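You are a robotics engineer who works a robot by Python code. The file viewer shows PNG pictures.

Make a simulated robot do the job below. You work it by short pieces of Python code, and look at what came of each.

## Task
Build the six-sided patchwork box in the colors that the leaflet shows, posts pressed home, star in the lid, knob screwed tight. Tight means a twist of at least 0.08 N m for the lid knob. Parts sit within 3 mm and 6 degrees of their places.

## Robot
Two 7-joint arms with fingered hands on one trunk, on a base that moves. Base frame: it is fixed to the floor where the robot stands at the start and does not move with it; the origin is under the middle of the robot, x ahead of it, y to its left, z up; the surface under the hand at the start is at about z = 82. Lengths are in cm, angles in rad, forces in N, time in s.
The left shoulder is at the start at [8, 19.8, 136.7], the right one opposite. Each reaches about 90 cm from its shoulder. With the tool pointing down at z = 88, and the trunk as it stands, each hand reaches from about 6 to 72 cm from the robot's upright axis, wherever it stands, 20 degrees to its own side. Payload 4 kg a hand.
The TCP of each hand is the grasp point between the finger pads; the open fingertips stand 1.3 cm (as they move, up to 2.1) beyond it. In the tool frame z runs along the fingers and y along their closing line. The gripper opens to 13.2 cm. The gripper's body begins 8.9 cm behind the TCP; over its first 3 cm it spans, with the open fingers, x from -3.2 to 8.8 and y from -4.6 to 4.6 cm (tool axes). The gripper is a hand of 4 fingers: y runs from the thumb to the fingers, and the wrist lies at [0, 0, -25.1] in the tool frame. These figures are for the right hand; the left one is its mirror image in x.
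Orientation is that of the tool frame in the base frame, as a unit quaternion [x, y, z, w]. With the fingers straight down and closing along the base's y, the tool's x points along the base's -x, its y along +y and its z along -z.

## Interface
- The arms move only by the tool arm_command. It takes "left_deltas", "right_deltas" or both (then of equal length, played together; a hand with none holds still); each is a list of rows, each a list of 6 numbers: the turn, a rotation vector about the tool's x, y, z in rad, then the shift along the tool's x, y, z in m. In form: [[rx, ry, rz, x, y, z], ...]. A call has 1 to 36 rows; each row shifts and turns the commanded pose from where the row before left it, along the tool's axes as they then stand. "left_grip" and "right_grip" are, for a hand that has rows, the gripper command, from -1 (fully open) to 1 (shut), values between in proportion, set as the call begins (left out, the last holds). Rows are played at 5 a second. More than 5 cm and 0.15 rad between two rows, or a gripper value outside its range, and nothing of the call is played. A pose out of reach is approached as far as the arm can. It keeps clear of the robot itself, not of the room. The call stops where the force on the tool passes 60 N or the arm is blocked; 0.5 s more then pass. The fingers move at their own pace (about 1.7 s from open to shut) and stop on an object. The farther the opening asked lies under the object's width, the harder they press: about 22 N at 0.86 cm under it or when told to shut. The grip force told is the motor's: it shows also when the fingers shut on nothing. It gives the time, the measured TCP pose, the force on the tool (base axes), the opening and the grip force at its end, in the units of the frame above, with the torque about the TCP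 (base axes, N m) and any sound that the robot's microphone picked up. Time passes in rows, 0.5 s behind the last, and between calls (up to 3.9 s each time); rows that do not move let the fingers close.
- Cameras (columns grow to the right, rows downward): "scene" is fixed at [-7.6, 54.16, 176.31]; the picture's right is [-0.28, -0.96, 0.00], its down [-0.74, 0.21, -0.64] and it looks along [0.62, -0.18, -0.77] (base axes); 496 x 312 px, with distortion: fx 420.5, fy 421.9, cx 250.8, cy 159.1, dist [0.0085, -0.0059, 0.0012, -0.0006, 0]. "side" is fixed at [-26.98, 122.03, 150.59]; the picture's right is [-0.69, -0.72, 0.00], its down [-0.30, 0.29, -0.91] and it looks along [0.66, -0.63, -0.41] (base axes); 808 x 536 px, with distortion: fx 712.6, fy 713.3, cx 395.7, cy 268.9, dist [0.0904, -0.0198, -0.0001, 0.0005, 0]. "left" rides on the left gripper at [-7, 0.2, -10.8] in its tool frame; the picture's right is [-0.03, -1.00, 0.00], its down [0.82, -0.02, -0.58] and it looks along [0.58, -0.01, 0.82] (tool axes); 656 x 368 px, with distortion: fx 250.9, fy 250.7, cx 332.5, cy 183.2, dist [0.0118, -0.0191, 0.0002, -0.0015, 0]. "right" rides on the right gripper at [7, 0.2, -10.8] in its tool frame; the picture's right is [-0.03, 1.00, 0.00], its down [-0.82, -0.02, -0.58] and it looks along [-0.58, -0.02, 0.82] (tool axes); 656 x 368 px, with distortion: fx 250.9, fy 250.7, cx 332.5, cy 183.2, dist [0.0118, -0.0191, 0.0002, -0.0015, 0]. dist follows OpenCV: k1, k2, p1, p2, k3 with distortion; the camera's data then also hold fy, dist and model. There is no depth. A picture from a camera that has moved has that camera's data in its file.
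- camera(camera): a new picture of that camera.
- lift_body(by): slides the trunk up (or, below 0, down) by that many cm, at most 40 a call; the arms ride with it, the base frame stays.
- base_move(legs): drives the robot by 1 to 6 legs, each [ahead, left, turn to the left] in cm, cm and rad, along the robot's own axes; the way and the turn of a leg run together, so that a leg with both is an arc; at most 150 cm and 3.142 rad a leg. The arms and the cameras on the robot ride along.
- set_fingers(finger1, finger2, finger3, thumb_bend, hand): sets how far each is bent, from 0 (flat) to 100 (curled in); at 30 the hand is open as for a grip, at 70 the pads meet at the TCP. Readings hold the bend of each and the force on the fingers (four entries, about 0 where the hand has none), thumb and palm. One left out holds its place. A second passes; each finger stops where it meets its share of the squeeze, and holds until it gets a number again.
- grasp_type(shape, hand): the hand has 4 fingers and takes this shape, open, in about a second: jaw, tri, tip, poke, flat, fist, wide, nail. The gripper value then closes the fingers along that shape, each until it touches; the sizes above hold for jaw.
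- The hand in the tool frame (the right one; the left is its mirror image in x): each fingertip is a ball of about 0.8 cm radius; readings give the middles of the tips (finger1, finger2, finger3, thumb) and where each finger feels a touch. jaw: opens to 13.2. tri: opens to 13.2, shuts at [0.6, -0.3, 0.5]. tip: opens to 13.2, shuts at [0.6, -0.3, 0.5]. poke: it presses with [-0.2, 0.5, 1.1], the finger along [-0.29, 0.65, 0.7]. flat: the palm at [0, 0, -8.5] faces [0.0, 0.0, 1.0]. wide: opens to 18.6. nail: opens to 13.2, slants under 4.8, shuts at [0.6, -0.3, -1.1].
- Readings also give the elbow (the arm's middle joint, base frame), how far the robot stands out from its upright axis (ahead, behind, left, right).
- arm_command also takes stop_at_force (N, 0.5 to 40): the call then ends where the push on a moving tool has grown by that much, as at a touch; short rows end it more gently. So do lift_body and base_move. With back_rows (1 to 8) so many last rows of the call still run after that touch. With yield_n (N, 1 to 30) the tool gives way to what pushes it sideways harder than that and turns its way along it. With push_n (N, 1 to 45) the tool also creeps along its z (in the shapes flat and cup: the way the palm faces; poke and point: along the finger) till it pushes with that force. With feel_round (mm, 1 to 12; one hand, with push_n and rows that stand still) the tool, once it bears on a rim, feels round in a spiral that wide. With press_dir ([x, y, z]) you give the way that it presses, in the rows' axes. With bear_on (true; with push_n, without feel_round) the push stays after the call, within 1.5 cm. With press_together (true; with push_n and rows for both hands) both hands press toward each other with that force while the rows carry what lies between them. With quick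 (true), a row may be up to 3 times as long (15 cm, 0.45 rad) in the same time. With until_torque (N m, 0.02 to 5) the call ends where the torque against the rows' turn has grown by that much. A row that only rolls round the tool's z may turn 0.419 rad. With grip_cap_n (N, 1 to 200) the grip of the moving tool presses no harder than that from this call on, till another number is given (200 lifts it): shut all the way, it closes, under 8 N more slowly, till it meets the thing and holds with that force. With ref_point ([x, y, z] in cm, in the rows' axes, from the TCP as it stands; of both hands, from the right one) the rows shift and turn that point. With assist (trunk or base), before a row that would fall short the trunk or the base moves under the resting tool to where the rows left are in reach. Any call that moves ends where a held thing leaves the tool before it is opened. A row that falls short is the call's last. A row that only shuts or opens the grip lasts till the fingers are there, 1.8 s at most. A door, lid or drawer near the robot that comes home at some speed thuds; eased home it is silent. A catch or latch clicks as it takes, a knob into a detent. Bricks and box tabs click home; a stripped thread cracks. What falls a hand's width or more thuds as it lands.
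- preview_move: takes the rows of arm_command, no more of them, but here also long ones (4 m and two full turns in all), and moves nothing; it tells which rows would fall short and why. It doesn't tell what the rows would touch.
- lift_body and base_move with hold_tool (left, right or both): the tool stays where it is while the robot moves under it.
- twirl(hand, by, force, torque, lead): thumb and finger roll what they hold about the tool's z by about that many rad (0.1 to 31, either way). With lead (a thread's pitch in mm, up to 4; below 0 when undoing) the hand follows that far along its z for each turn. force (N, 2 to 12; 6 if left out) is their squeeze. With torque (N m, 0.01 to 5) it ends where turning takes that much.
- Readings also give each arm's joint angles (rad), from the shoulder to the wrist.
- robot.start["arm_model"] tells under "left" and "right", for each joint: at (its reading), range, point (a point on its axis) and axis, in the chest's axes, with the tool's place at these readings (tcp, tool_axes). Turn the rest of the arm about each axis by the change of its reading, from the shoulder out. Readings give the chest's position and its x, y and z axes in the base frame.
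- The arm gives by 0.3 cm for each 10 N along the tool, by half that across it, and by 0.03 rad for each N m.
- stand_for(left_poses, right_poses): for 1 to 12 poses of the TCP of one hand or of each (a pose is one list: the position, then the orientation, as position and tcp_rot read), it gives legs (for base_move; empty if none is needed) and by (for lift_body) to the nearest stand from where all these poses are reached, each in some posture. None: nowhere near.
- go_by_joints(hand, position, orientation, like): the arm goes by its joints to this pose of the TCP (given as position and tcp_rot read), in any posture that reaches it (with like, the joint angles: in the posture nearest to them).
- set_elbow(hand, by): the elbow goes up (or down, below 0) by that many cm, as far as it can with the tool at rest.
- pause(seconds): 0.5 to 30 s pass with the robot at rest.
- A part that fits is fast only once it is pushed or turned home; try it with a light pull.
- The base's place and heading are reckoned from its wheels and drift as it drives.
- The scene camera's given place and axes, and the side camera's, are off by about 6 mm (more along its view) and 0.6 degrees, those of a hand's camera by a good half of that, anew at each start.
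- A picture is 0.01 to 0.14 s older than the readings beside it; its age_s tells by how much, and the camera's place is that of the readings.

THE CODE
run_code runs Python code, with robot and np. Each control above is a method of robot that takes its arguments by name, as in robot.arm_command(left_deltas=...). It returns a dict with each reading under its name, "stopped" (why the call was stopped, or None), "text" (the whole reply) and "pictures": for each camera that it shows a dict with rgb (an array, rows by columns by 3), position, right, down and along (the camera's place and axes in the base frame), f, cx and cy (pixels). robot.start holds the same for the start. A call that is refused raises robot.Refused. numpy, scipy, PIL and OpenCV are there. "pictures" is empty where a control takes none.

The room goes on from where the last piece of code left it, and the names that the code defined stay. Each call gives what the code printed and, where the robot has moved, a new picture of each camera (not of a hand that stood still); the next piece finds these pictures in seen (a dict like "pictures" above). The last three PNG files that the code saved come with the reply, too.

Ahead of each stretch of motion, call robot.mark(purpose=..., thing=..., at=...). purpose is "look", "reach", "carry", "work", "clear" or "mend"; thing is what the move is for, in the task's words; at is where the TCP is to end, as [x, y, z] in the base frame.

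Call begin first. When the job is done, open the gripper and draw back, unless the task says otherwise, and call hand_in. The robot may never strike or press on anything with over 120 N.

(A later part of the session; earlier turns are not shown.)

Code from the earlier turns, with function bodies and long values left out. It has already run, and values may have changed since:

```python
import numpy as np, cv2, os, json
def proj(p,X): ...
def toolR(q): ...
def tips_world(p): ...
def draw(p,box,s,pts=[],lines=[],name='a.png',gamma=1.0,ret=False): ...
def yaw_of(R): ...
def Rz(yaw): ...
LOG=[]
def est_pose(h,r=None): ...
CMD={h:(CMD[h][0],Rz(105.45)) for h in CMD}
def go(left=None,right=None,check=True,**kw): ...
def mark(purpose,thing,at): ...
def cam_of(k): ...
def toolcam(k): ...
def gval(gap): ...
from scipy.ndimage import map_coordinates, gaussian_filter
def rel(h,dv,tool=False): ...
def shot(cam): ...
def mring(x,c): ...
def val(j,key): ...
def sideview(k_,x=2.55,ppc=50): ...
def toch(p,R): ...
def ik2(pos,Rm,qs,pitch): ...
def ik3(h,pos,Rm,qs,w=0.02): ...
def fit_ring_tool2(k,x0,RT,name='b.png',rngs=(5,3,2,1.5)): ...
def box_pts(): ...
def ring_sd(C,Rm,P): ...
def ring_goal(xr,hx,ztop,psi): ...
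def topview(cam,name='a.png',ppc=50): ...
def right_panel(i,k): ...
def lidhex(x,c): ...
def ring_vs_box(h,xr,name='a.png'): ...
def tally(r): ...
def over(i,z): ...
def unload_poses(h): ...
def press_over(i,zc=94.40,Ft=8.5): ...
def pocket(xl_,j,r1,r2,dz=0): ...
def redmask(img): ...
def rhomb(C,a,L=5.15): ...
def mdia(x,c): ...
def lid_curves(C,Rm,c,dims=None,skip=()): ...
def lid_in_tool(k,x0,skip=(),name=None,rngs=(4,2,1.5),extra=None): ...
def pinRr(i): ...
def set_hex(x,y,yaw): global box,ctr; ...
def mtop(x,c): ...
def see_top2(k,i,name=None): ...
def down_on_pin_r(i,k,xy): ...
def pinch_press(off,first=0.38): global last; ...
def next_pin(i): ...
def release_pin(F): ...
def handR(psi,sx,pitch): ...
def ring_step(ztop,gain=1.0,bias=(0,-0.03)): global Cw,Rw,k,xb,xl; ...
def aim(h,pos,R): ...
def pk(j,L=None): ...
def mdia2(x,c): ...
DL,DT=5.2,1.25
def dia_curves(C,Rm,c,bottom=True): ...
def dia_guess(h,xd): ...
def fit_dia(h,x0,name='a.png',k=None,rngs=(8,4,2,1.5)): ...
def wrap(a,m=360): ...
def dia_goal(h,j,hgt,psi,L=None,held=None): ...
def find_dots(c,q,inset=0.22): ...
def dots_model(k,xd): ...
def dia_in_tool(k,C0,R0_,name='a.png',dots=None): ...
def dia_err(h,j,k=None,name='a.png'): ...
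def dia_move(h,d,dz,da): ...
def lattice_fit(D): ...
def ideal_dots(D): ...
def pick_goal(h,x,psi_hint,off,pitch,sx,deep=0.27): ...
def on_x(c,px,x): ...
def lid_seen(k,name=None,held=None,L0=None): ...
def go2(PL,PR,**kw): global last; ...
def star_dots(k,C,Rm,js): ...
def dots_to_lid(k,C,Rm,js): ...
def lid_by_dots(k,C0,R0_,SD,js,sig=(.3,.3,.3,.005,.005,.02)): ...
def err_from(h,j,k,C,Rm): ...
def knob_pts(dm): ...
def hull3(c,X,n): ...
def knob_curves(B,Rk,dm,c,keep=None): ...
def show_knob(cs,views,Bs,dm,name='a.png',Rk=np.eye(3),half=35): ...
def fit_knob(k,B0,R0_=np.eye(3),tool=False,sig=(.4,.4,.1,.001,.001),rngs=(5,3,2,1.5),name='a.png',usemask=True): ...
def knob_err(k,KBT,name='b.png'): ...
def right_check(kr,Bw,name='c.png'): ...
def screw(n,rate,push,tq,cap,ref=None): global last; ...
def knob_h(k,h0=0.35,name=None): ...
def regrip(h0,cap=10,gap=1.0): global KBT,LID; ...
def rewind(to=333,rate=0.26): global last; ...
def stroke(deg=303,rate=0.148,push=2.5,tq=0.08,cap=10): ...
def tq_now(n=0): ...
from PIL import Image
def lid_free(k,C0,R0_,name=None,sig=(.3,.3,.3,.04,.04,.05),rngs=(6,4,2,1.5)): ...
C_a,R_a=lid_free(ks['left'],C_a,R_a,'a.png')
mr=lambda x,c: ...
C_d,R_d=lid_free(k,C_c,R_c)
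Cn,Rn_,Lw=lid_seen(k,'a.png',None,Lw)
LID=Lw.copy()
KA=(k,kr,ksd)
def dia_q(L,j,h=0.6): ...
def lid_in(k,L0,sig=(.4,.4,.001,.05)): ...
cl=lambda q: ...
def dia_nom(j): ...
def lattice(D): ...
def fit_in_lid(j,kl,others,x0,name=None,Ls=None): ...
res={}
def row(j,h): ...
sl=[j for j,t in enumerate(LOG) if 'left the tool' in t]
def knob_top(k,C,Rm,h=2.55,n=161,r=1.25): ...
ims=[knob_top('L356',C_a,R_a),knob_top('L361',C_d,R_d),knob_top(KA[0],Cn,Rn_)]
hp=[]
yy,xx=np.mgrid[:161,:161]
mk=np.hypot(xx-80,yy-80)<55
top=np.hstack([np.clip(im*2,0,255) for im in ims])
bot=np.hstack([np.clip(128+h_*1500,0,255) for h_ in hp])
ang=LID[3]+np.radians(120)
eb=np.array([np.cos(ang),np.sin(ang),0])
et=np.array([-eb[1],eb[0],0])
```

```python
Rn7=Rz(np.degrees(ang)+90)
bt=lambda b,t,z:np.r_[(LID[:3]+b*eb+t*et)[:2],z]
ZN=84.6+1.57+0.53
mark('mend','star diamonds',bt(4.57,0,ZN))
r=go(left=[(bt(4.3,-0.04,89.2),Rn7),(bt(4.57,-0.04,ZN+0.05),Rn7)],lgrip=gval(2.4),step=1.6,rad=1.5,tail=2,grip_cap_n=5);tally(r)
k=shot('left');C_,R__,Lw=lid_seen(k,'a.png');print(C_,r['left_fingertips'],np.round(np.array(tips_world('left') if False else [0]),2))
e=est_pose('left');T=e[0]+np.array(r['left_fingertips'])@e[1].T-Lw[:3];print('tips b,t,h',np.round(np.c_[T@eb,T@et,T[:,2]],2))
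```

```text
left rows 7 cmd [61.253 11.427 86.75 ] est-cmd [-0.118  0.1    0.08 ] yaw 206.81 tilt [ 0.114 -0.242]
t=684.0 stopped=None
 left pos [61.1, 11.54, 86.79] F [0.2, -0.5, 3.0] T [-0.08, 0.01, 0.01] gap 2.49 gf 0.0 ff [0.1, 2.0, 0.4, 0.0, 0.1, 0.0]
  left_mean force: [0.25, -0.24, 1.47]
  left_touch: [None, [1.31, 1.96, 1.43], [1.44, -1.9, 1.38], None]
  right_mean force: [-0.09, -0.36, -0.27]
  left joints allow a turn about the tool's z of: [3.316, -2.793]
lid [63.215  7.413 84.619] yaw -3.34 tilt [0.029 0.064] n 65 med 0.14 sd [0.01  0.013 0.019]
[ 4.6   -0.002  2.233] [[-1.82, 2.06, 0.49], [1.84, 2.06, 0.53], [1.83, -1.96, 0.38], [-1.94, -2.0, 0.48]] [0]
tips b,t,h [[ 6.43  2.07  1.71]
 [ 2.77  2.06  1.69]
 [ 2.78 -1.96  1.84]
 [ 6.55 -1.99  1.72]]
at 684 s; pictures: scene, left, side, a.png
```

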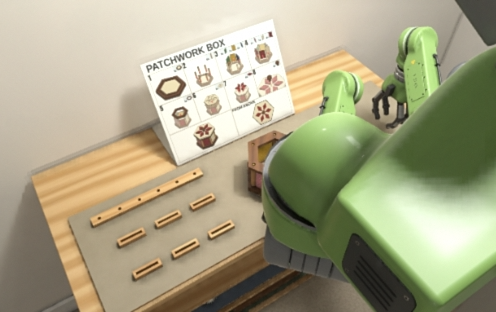

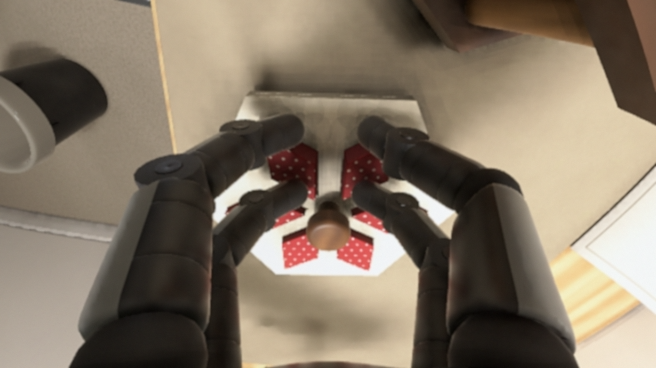

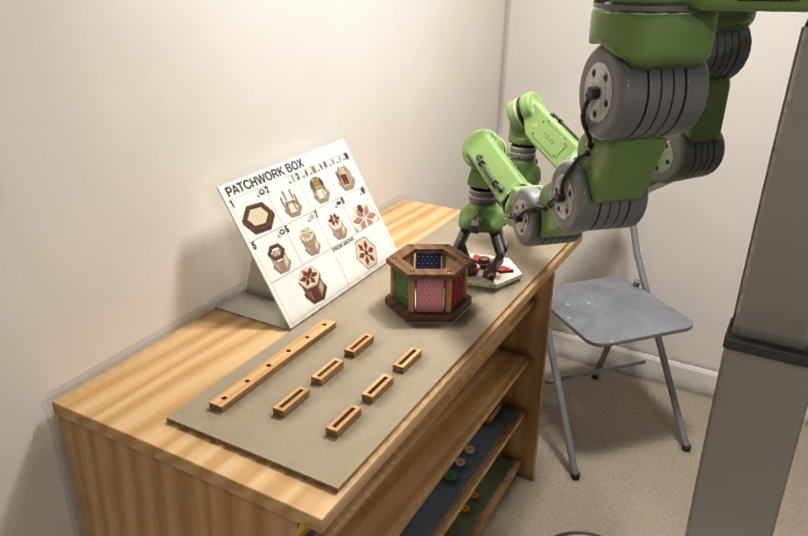

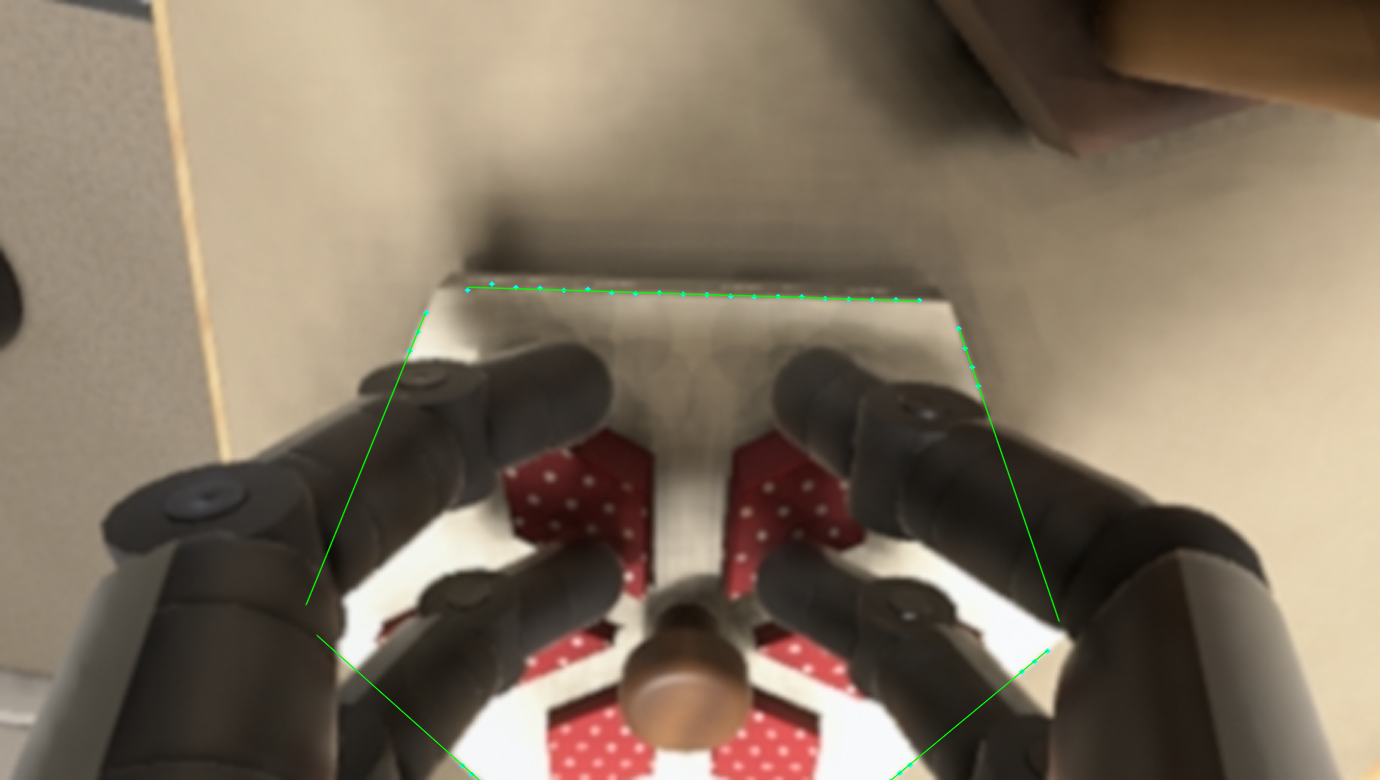

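```python
mark('mend','star diamonds',bt(3.4,0,ZN))
r=go(left=[rel('left',-1.25*eb+[0,0,-0.10])],n=5,tail=2,grip_cap_n=5,check=False);tally(r)
k=shot('left');C_,R__,Lw=lid_seen(k,'a.png');print(C_)
e=est_pose('left');T=e[0]+np.array(r['left_fingertips'])@e[1].T-Lw[:3];print('tips b,t,h',np.round(np.c_[T@eb,T@et,T[:,2]],2))
c=cam_of(k);draw(c,(240,90,420,270),7,[],[proj(c,np.vstack([q,q[:1]])) for q in [dia_q(Lw,j) for j in range(6)]],name='b.png',gamma=0.6)
```

```text
left rows 5 cmd [61.816 10.311 86.65 ] est-cmd [0.054 0.129 0.052] yaw 206.86 tilt [ 0.196 -0.16 ]
t=686.2 stopped=None
 left pos [61.92, 10.44, 86.71] F [-0.1, 0.4, 0.7] T [0.01, 0.02, 0.0] gap 2.39 gf 0.1 ff [0.4, 0.8, 0.5, 0.0, 1.1, 0.0]
  left_mean force: [-0.94, 0.87, 0.46]
  left_touch: [[-1.36, 2.63, 1.03], [1.42, 1.92, 1.39], [1.38, -1.9, 1.45], [-1.27, -2.43, 1.0]]
  right_mean force: [-0.23, 0.0, -0.15]
  left joints allow a turn about the tool's z of: [3.316, -2.618]
lid [63.543  7.186 84.643] yaw -3.27 tilt [0.112 0.028] n 72 med 0.09 sd [0.006 0.009 0.013]
[ 3.651 -0.019  2.073]
tips b,t,h [[ 5.47  2.09  1.56]
 [ 1.81  2.08  1.53]
 [ 1.83 -1.94  1.69]
 [ 5.43 -1.93  1.52]]
at 686 s; pictures: scene, left, side, a.png, b.png
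```

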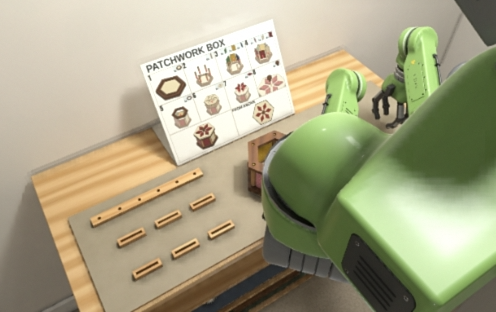

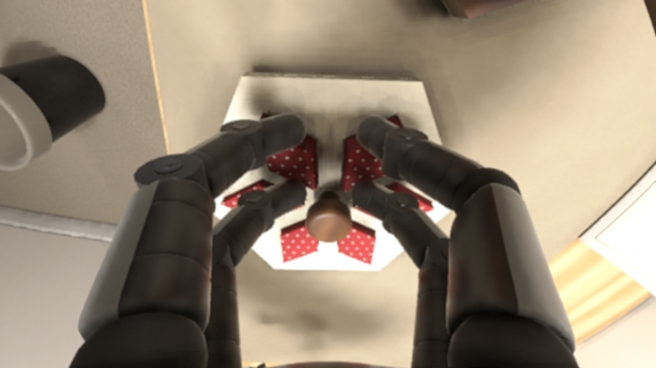

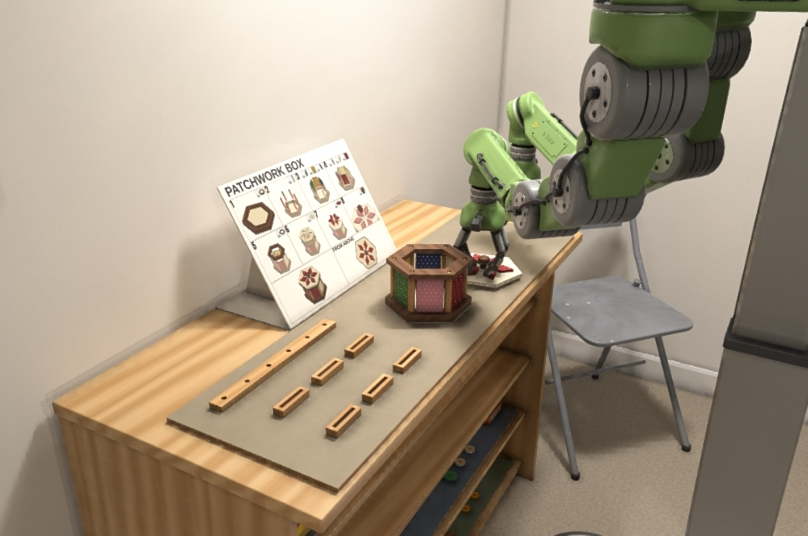

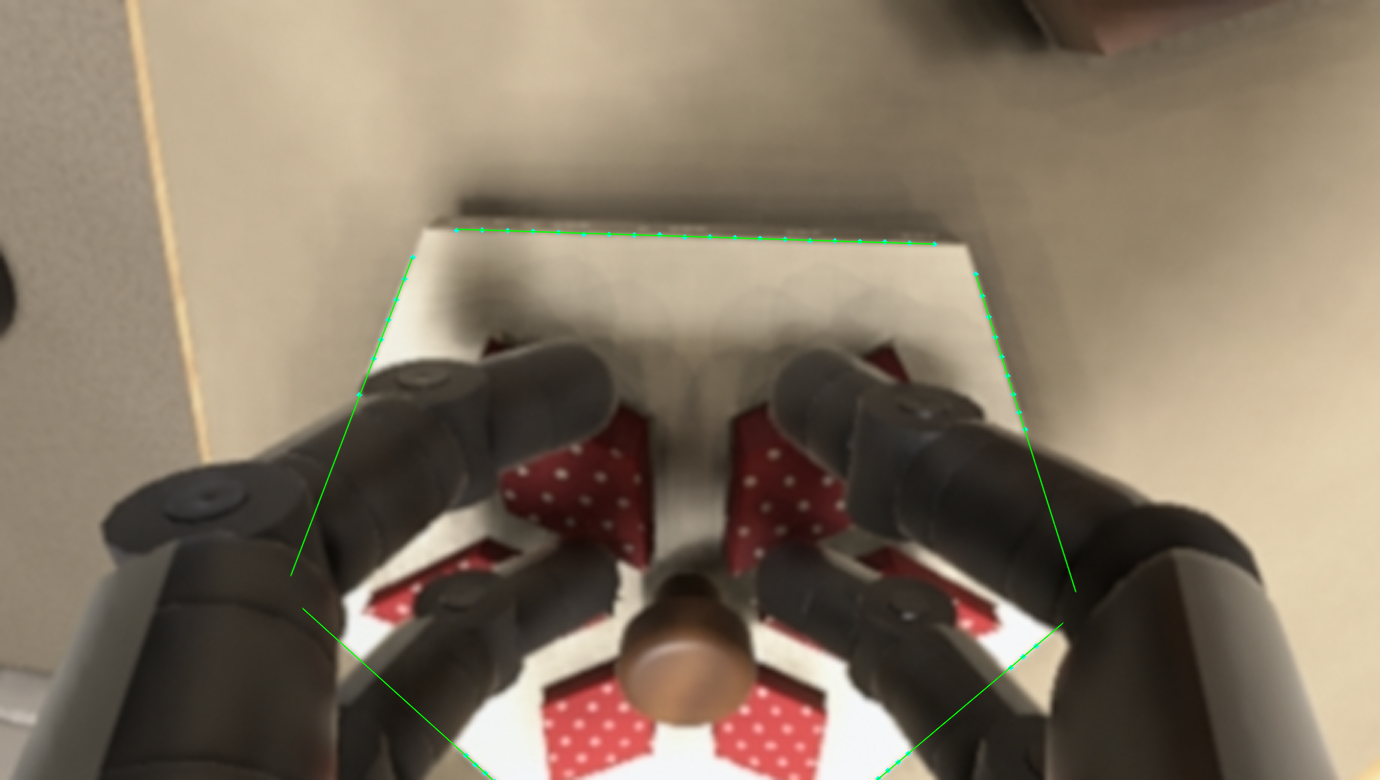

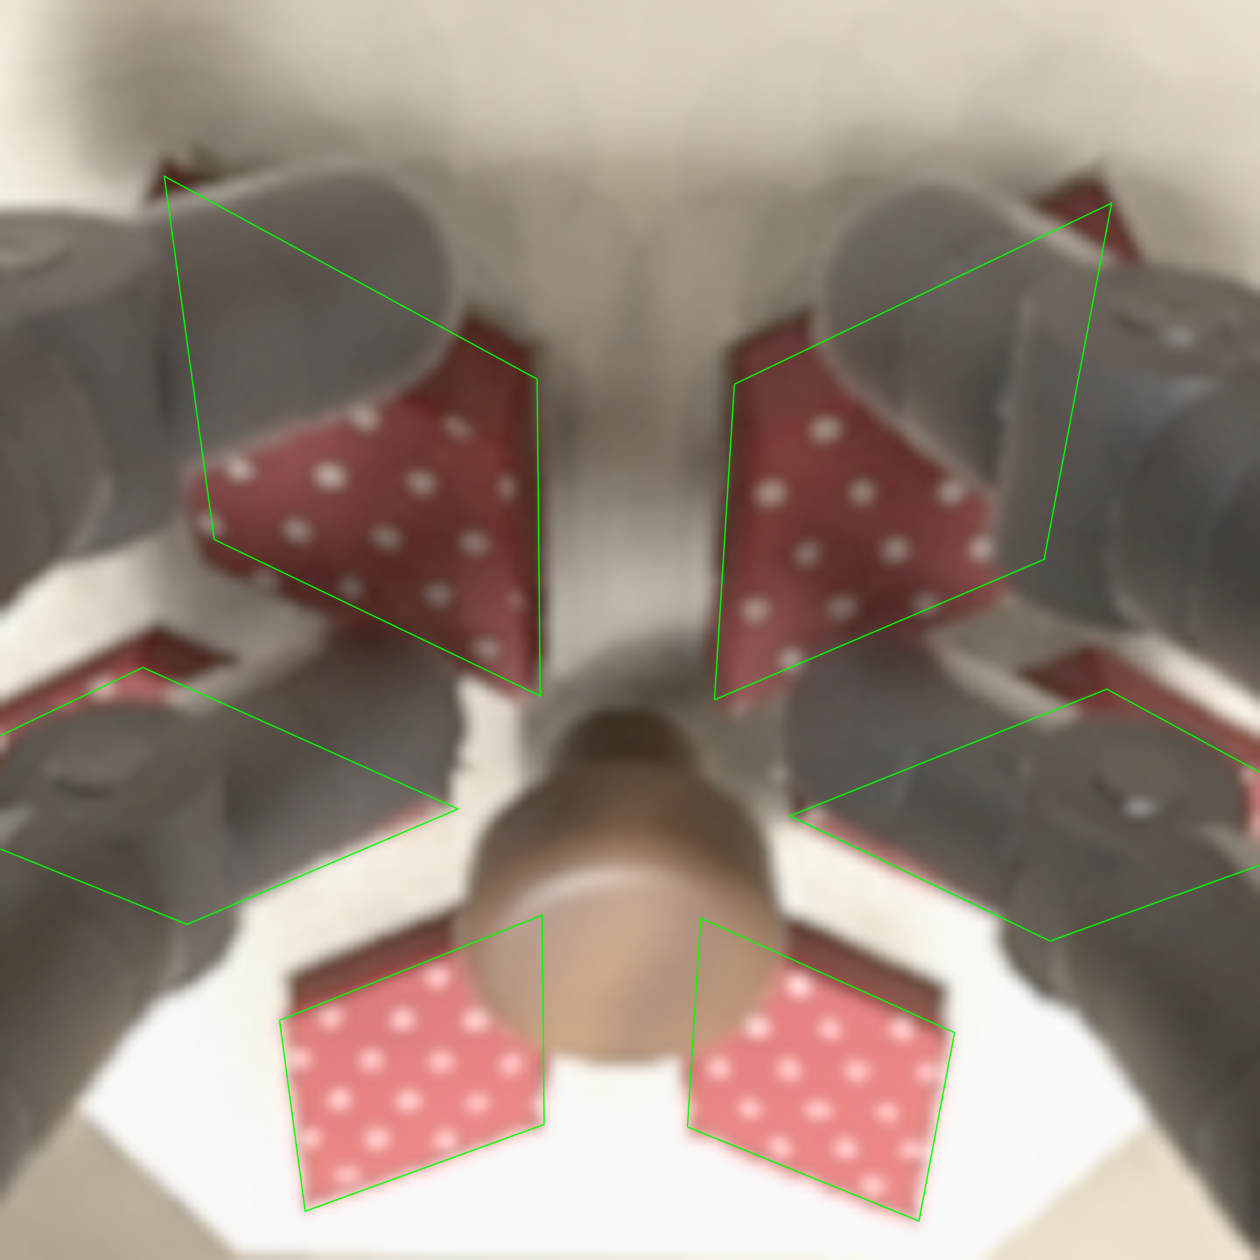

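```python
LID=Lw.copy()
mark('mend','star diamonds',CMD['left'][0]+[0,0,0.8]-0.5*eb)
r=go(left=[rel('left',-0.5*eb+[0,0,0.85])],n=3,tail=2,grip_cap_n=5,check=False);tally(r)
k=shot('left');C_,R__,Lw=lid_seen(k,None);print(C_);LID=Lw.copy()
e=est_pose('left');T=e[0]+np.array(r['left_fingertips'])@e[1].T-Lw[:3];print('tips b,t,h',np.round(np.c_[T@eb,T@et,T[:,2]],2))
c=cam_of(k);draw(c,(240,70,420,250),7,[],[proj(c,np.vstack([q,q[:1]])) for q in [dia_q(Lw,j) for j in range(6)]],name='b.png',gamma=0.6)
ksd=shot('side');draw(cam_of(ksd),(450,235,535,305),12,name='c.png')
```

```text
left rows 3 cmd [62.041  9.865 87.5  ] est-cmd [ 0.044  0.096 -0.013] yaw 206.85 tilt [ 0.108 -0.131]
t=687.3 stopped=None
 left pos [62.1, 9.94, 87.45] F [-0.6, -0.5, 0.1] T [0.0, 0.03, 0.0] gap 2.51 gf 0.0 ff [0.0, 0.0, 0.0, 0.0, 0.1, 0.0]
  left_mean force: [0.13, 0.13, -0.16]
  right_mean force: [0.18, 0.36, -0.06]
  left joints allow a turn about the tool's z of: [3.491, -2.618]
lid [63.504  7.042 84.656] yaw -3.72 tilt [ 0.223 -0.024] n 76 med 0.05 sd [0.005 0.009 0.013]
[3.238 0.054 2.84 ]
tips b,t,h [[ 5.06  2.01  2.33]
 [ 1.4   2.01  2.3 ]
 [ 1.42 -2.01  2.46]
 [ 5.13 -2.13  2.35]]
at 687 s; pictures: scene, left, side, b.png, c.png
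```

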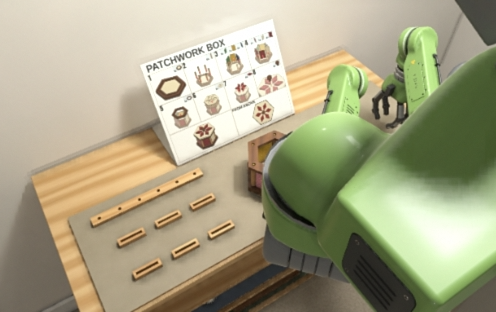

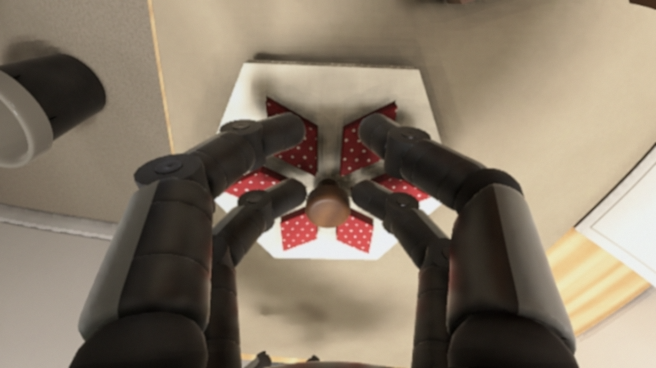

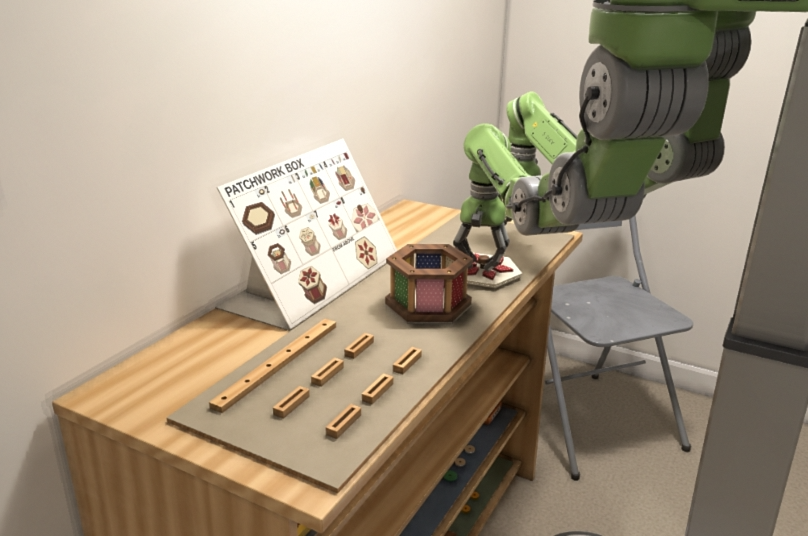

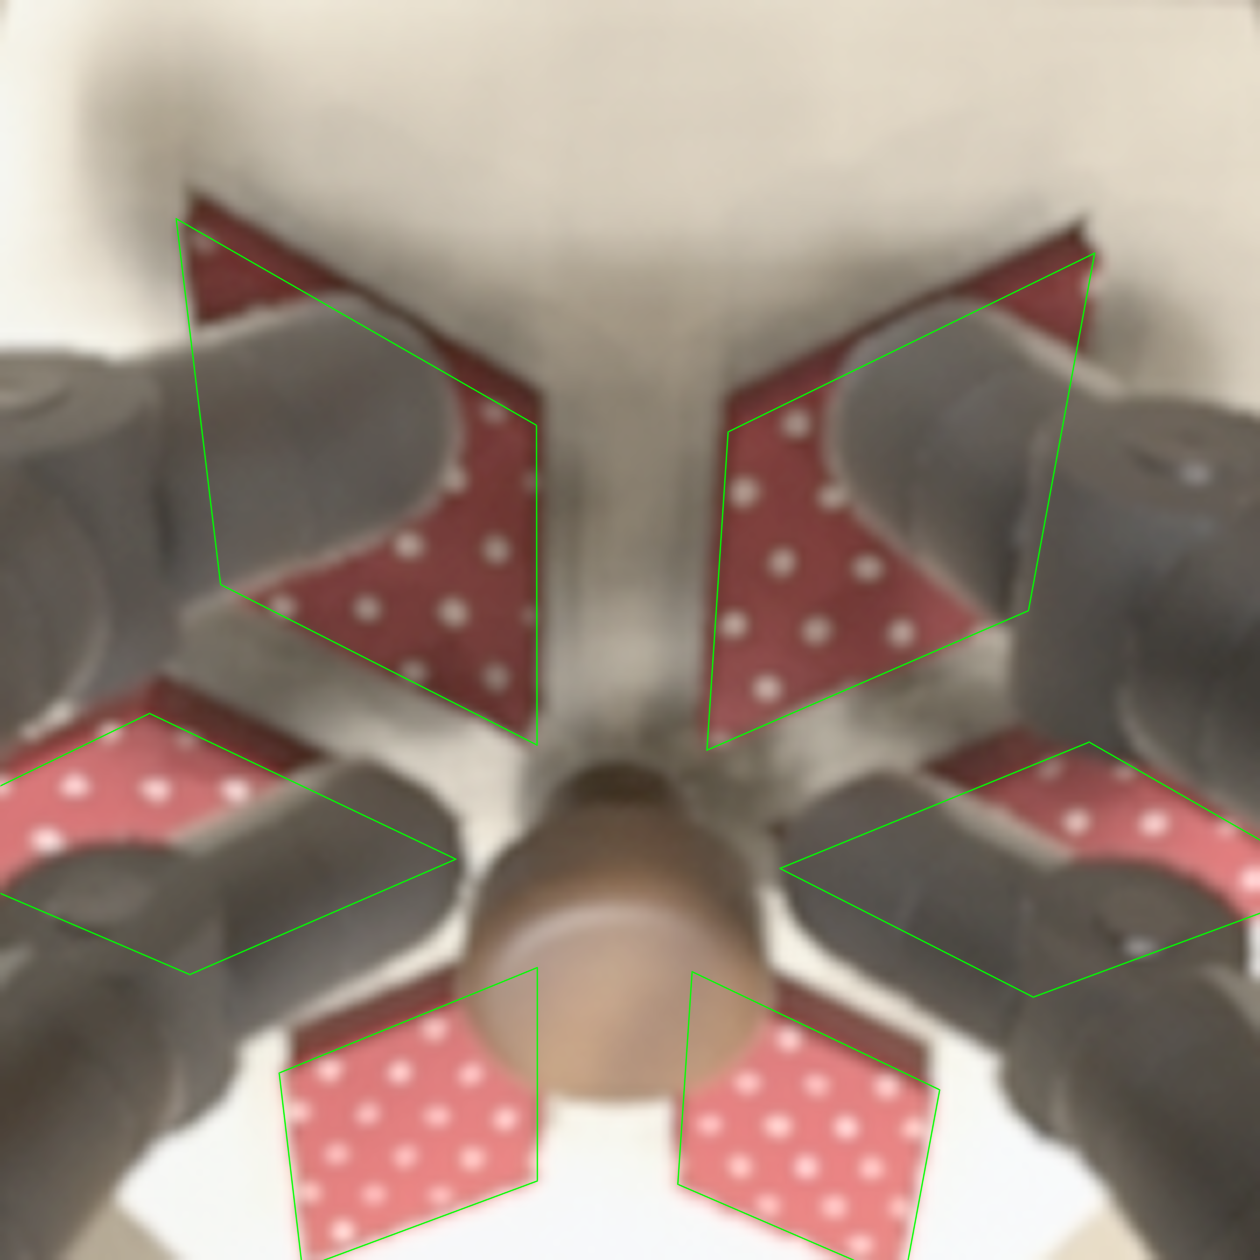

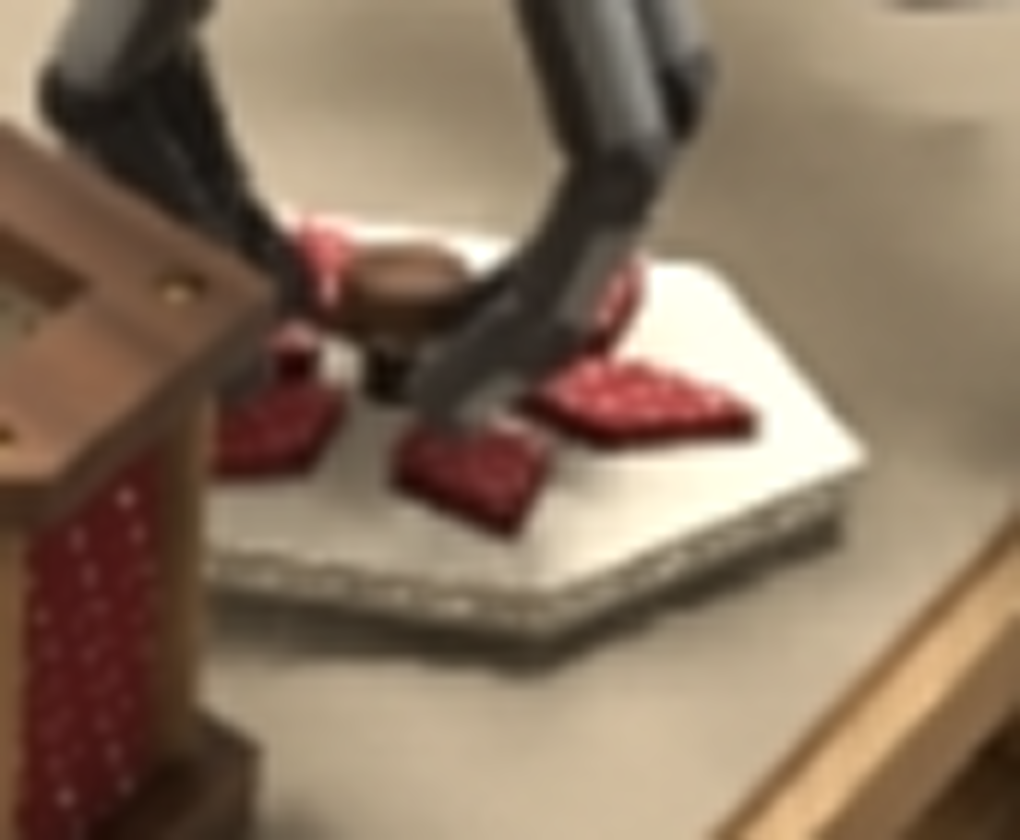

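```python
e=est_pose('left');Rk=CMD['left'][1]
tgt=np.r_[(LID[:3]-Rk@np.array([-1.85,0,0]))[:2],84.64+2.30]
mark('mend','knob',tgt)
pa=aim('left',tgt,e[1])[0]
r=go(left=[(np.r_[(pa+1.5*eb)[:2],CMD['left'][0][2]-0.1],Rk),(pa,Rk)],lgrip=gval(3.7),head=1,step=1.3,tail=2,grip_cap_n=14);tally(r)
k=shot('left');C_,R__,Lw=lid_seen(k,'a.png');print(C_);LID=Lw.copy();print(knob_h(k,0.0))
```

```text
left rows 5 cmd [64.294  5.294 86.953] est-cmd [-0.082  0.134 -0.074] yaw 206.82 tilt [ 0.143 -0.143]
t=689.3 stopped=None
 left pos [64.16, 5.5, 86.89] F [0.5, 0.2, -1.3] T [0.02, 0.0, -0.02] gap 3.71 gf 0.0 ff [0.0, 0.0, 0.0, 0.0, 0.0, 0.0]
  left_mean force: [0.26, -0.09, 0.03]
  right_mean force: [0.25, -0.16, 0.03]
  left joints allow a turn about the tool's z of: [3.491, -2.443]
lid [63.489  7.118 84.626] yaw -3.69 tilt [ 0.154 -0.031] n 57 med 0.06 sd [0.014 0.013 0.009]
[-1.842 -0.114  2.247]
lid [63.489  7.118 84.626] yaw -3.69 tilt [ 0.153 -0.028] n 57 med 0.06 sd [0.014 0.013 0.009]
L374 knob base over lid 0.038 lid z in tool 2.247 med 0.42
0.03834792279745708
at 689 s; pictures: scene, left, side, a.png
```

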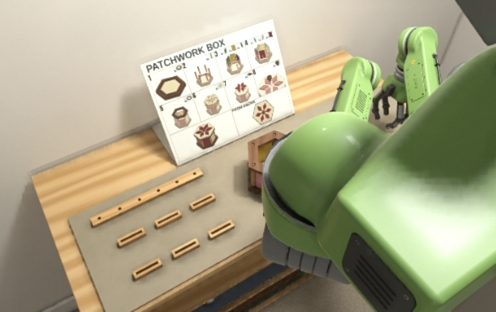

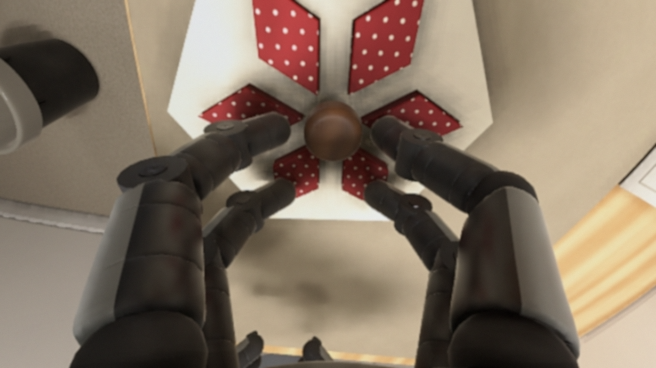

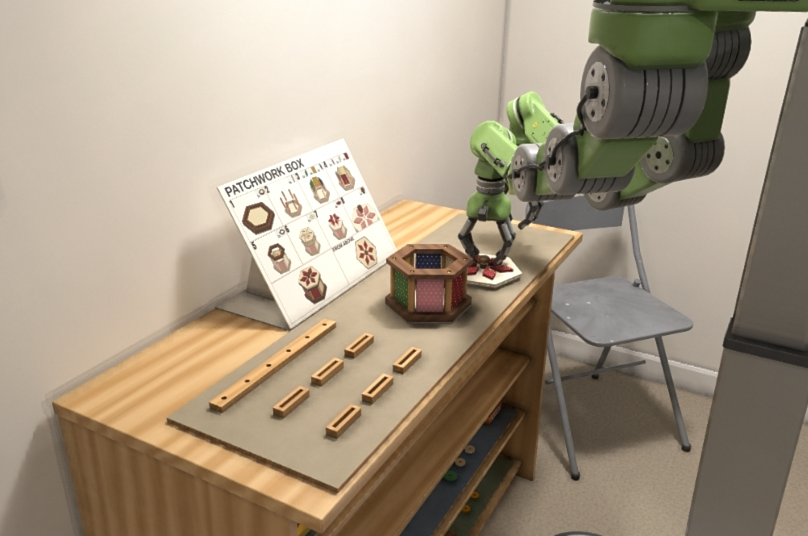

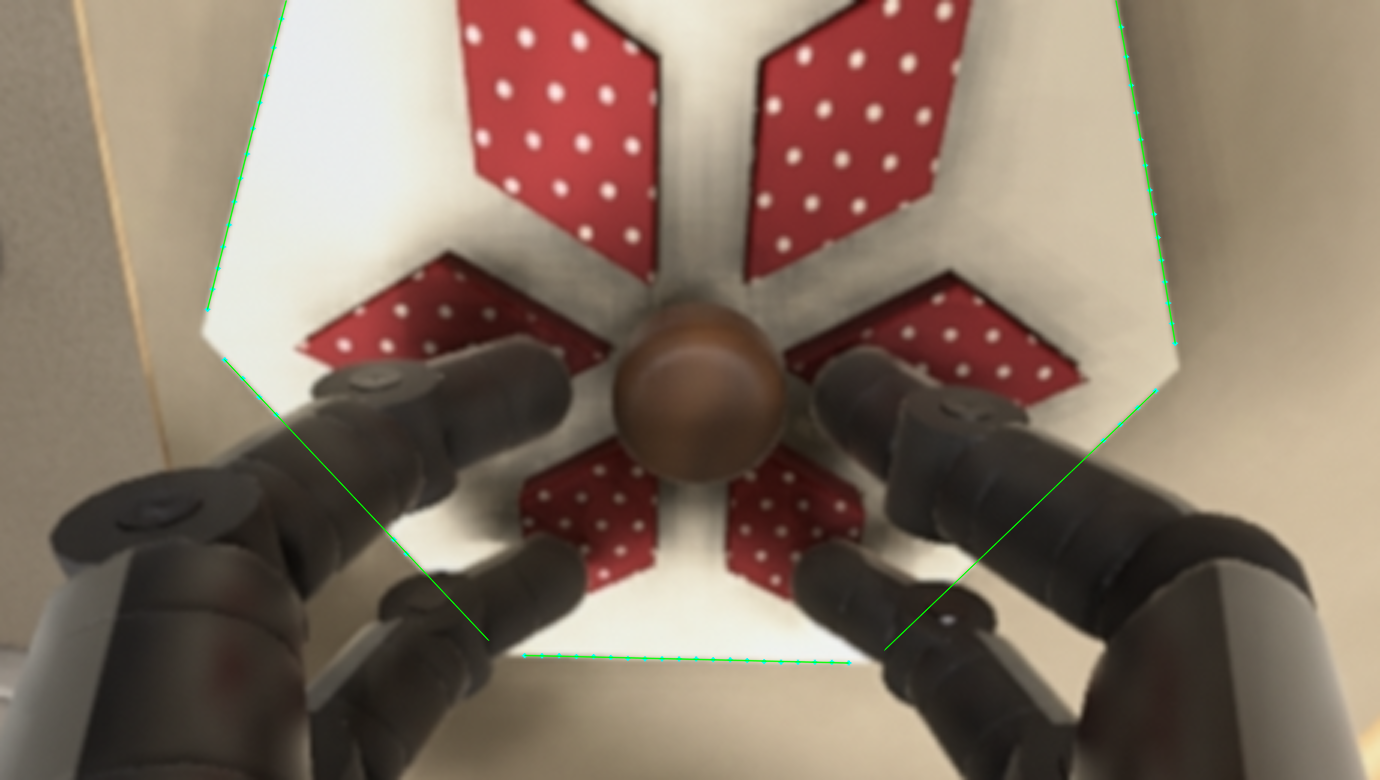

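```python
mark('work','knob',CMD['left'][0])
r=go(left=[rel('left',[0,-0.09,-0.12],tool=True)],lgrip=gval(1.0),n=1,tail=2,grip_cap_n=16,check=False);tally(r)
k=shot('left');C_,R__,Lw=lid_seen(k,None);print(C_);LID=Lw.copy();KBT=np.array([-1.85,0.0,2.3])
if min(r['left_finger forces'][0],r['left_finger forces'][4])>10 and abs(C_[0]+1.85)<0.15:
    r=screw(0,[0,0,0.03,0.03,0.03,0.025,0.02,0,0],6,None,16)
    k=shot('left');C_,R__,Lw=lid_seen(k,'a.png');print(C_,'tq %.3f'%tq_now());LID=Lw.copy()
```

```text
left rows 1 cmd [64.375  5.335 87.073] est-cmd [-0.081  0.102  0.005] yaw 206.83 tilt [ 0.219 -0.238]
t=691.0 stopped=None
 left pos [64.31, 5.42, 87.16] F [-0.3, -0.2, 0.6] T [0.01, -0.01, 0.0] gap 2.04 gf 16.0 ff [13.9, 0.1, 0.1, 0.0, 13.9, 0.0]
  left_mean force: [-0.01, 0.0, 0.18]
  left_touch: [[-1.9, 1.32, 0.5], None, None, [-1.76, -1.22, 0.5]]
  right_mean force: [-0.13, 0.0, 0.11]
  left joints allow a turn about the tool's z of: [3.491, -2.443]
lid [63.426  7.06  84.775] yaw -4.87 tilt [-0.012  0.297] n 50 med 0.05 sd [0.014 0.015 0.009]
[-1.854  0.045  2.294]
turned 7.4 now psi 199.4 dz -0.20 torque about knob 0.122 tilt [0.331 0.061]
345 time_s: 693.0 | position: [64.1, 5.3, 86.9] | contact_force: [-0.8, -0.7, 6.3] | mean force: [-0.79, -0.5, 5.81] | torque: [0.11, 0.08, 0.14] | bend: [64.0, 73.0, 72.0, 64.0] | finger forces: [17.2, 0.0, 0.0, 0.1, 15.0, 0.1] | touch: [[-1.98, 1.4, 0.53], -, -, [-1.9, -1.2, 0.42]]
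lid [63.393  7.109 84.651] yaw -5.03 tilt [ 0.162 -0.116] n 49 med 0.05 sd [0.014 0.015 0.009]
[-1.929  0.077  2.222] tq 0.122
at 693 s; pictures: scene, left, side, a.png
```

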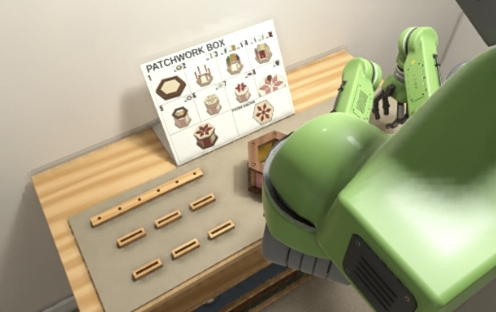

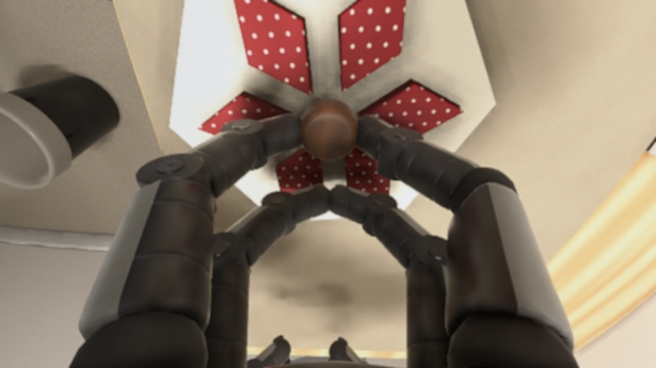

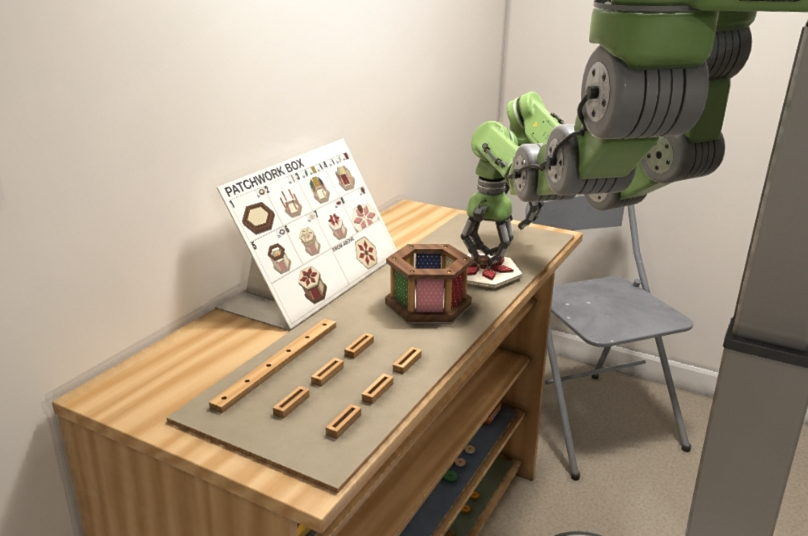

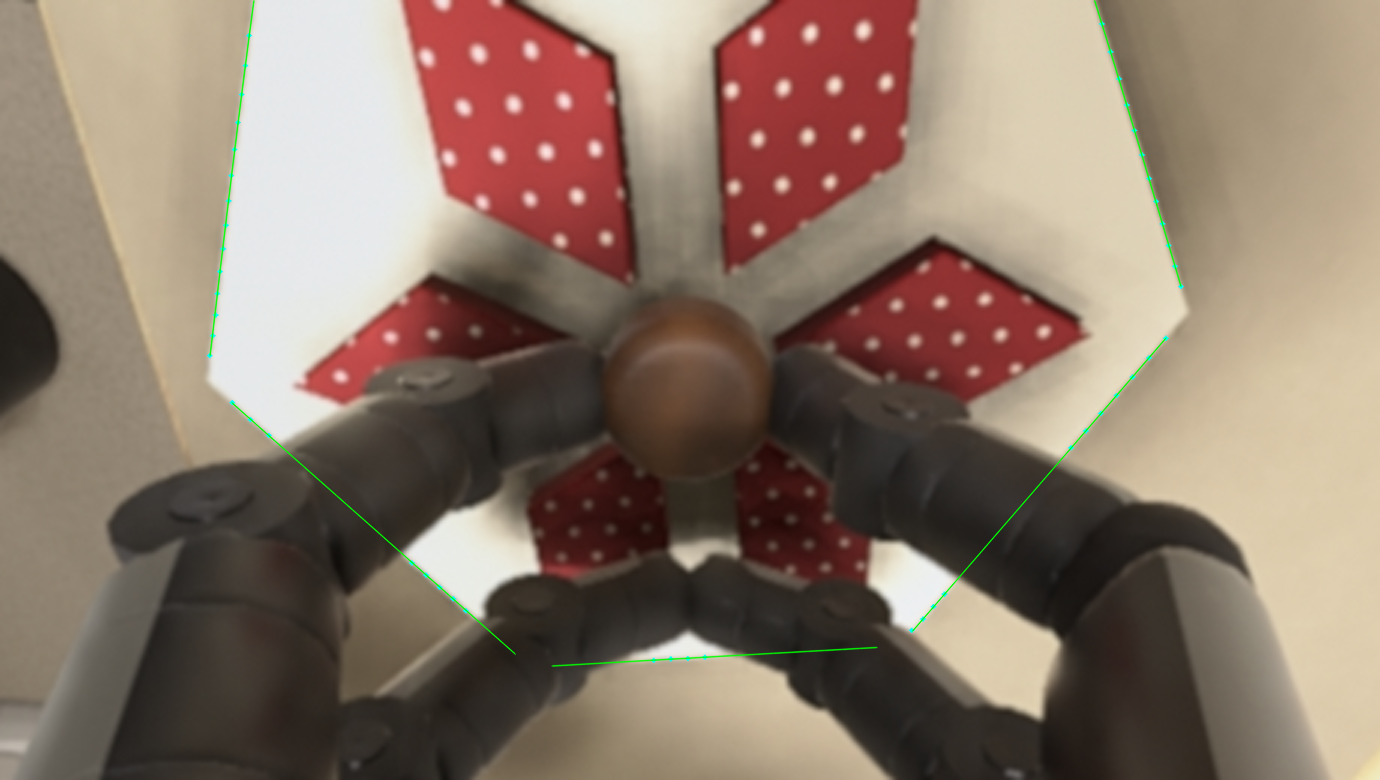

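```python
Rg=Rz(180+np.degrees(LID[3]))
top=np.r_[LID[:2],89.3]
mark('reach','lid',np.r_[LID[:2],84.05])
p0,R0c=CMD['left']
r=go(left=[(p0+[0,0,0.3],R0c),(p0+[0,0,2.3],Rz(yaw_of(R0c)-4)),(top+[0,0,0.3],Rg)],lgrip=gval(4.0),step=1.2,rad=1.0,tail=0,grip_cap_n=10);tally(r)
r=robot.grasp_type(shape='wide',hand='left');last=r;LOG.append(r['text']);tally(r);print(r['left_finger_gap'],r['left_fingertips'])
k=shot('left');C_,R__,Lw=lid_seen(k,'a.png');print(C_);LID=Lw.copy()
c=cam_of(k);draw(c,(220,20,440,240),6,[],[proj(c,np.vstack([q,q[:1]])) for q in [dia_q(Lw,j) for j in range(6)]],name='b.png',gamma=0.8)
```

```text
left rows 6 cmd [63.393  7.109 89.6  ] est-cmd [-0.128  0.005 -0.472] yaw 174.68 tilt [ 0.143 -0.268]
t=695.2 stopped=None
 left pos [63.23, 7.11, 89.13] F [-0.1, 0.8, 0.0] T [0.02, 0.02, -0.01] gap 4.07 gf 0.0 ff [0.0, 0.0, 0.0, 0.0, 0.0, 0.0]
  left joints allow a turn about the tool's z of: [2.967, -3.142]
14.99 [[-1.73, 9.91, -1.13], [1.75, 10.02, -1.25], [1.74, -10.05, -1.17], [-1.95, -9.41, -0.73]]
lid [63.427  7.091 84.592] yaw -11.19 tilt [ 0.163 -0.039] n 102 med 0.08 sd [0.006 0.011 0.01 ]
[-0.019 -0.129  4.548]
at 696 s; pictures: scene, left, side, a.png, b.png
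```

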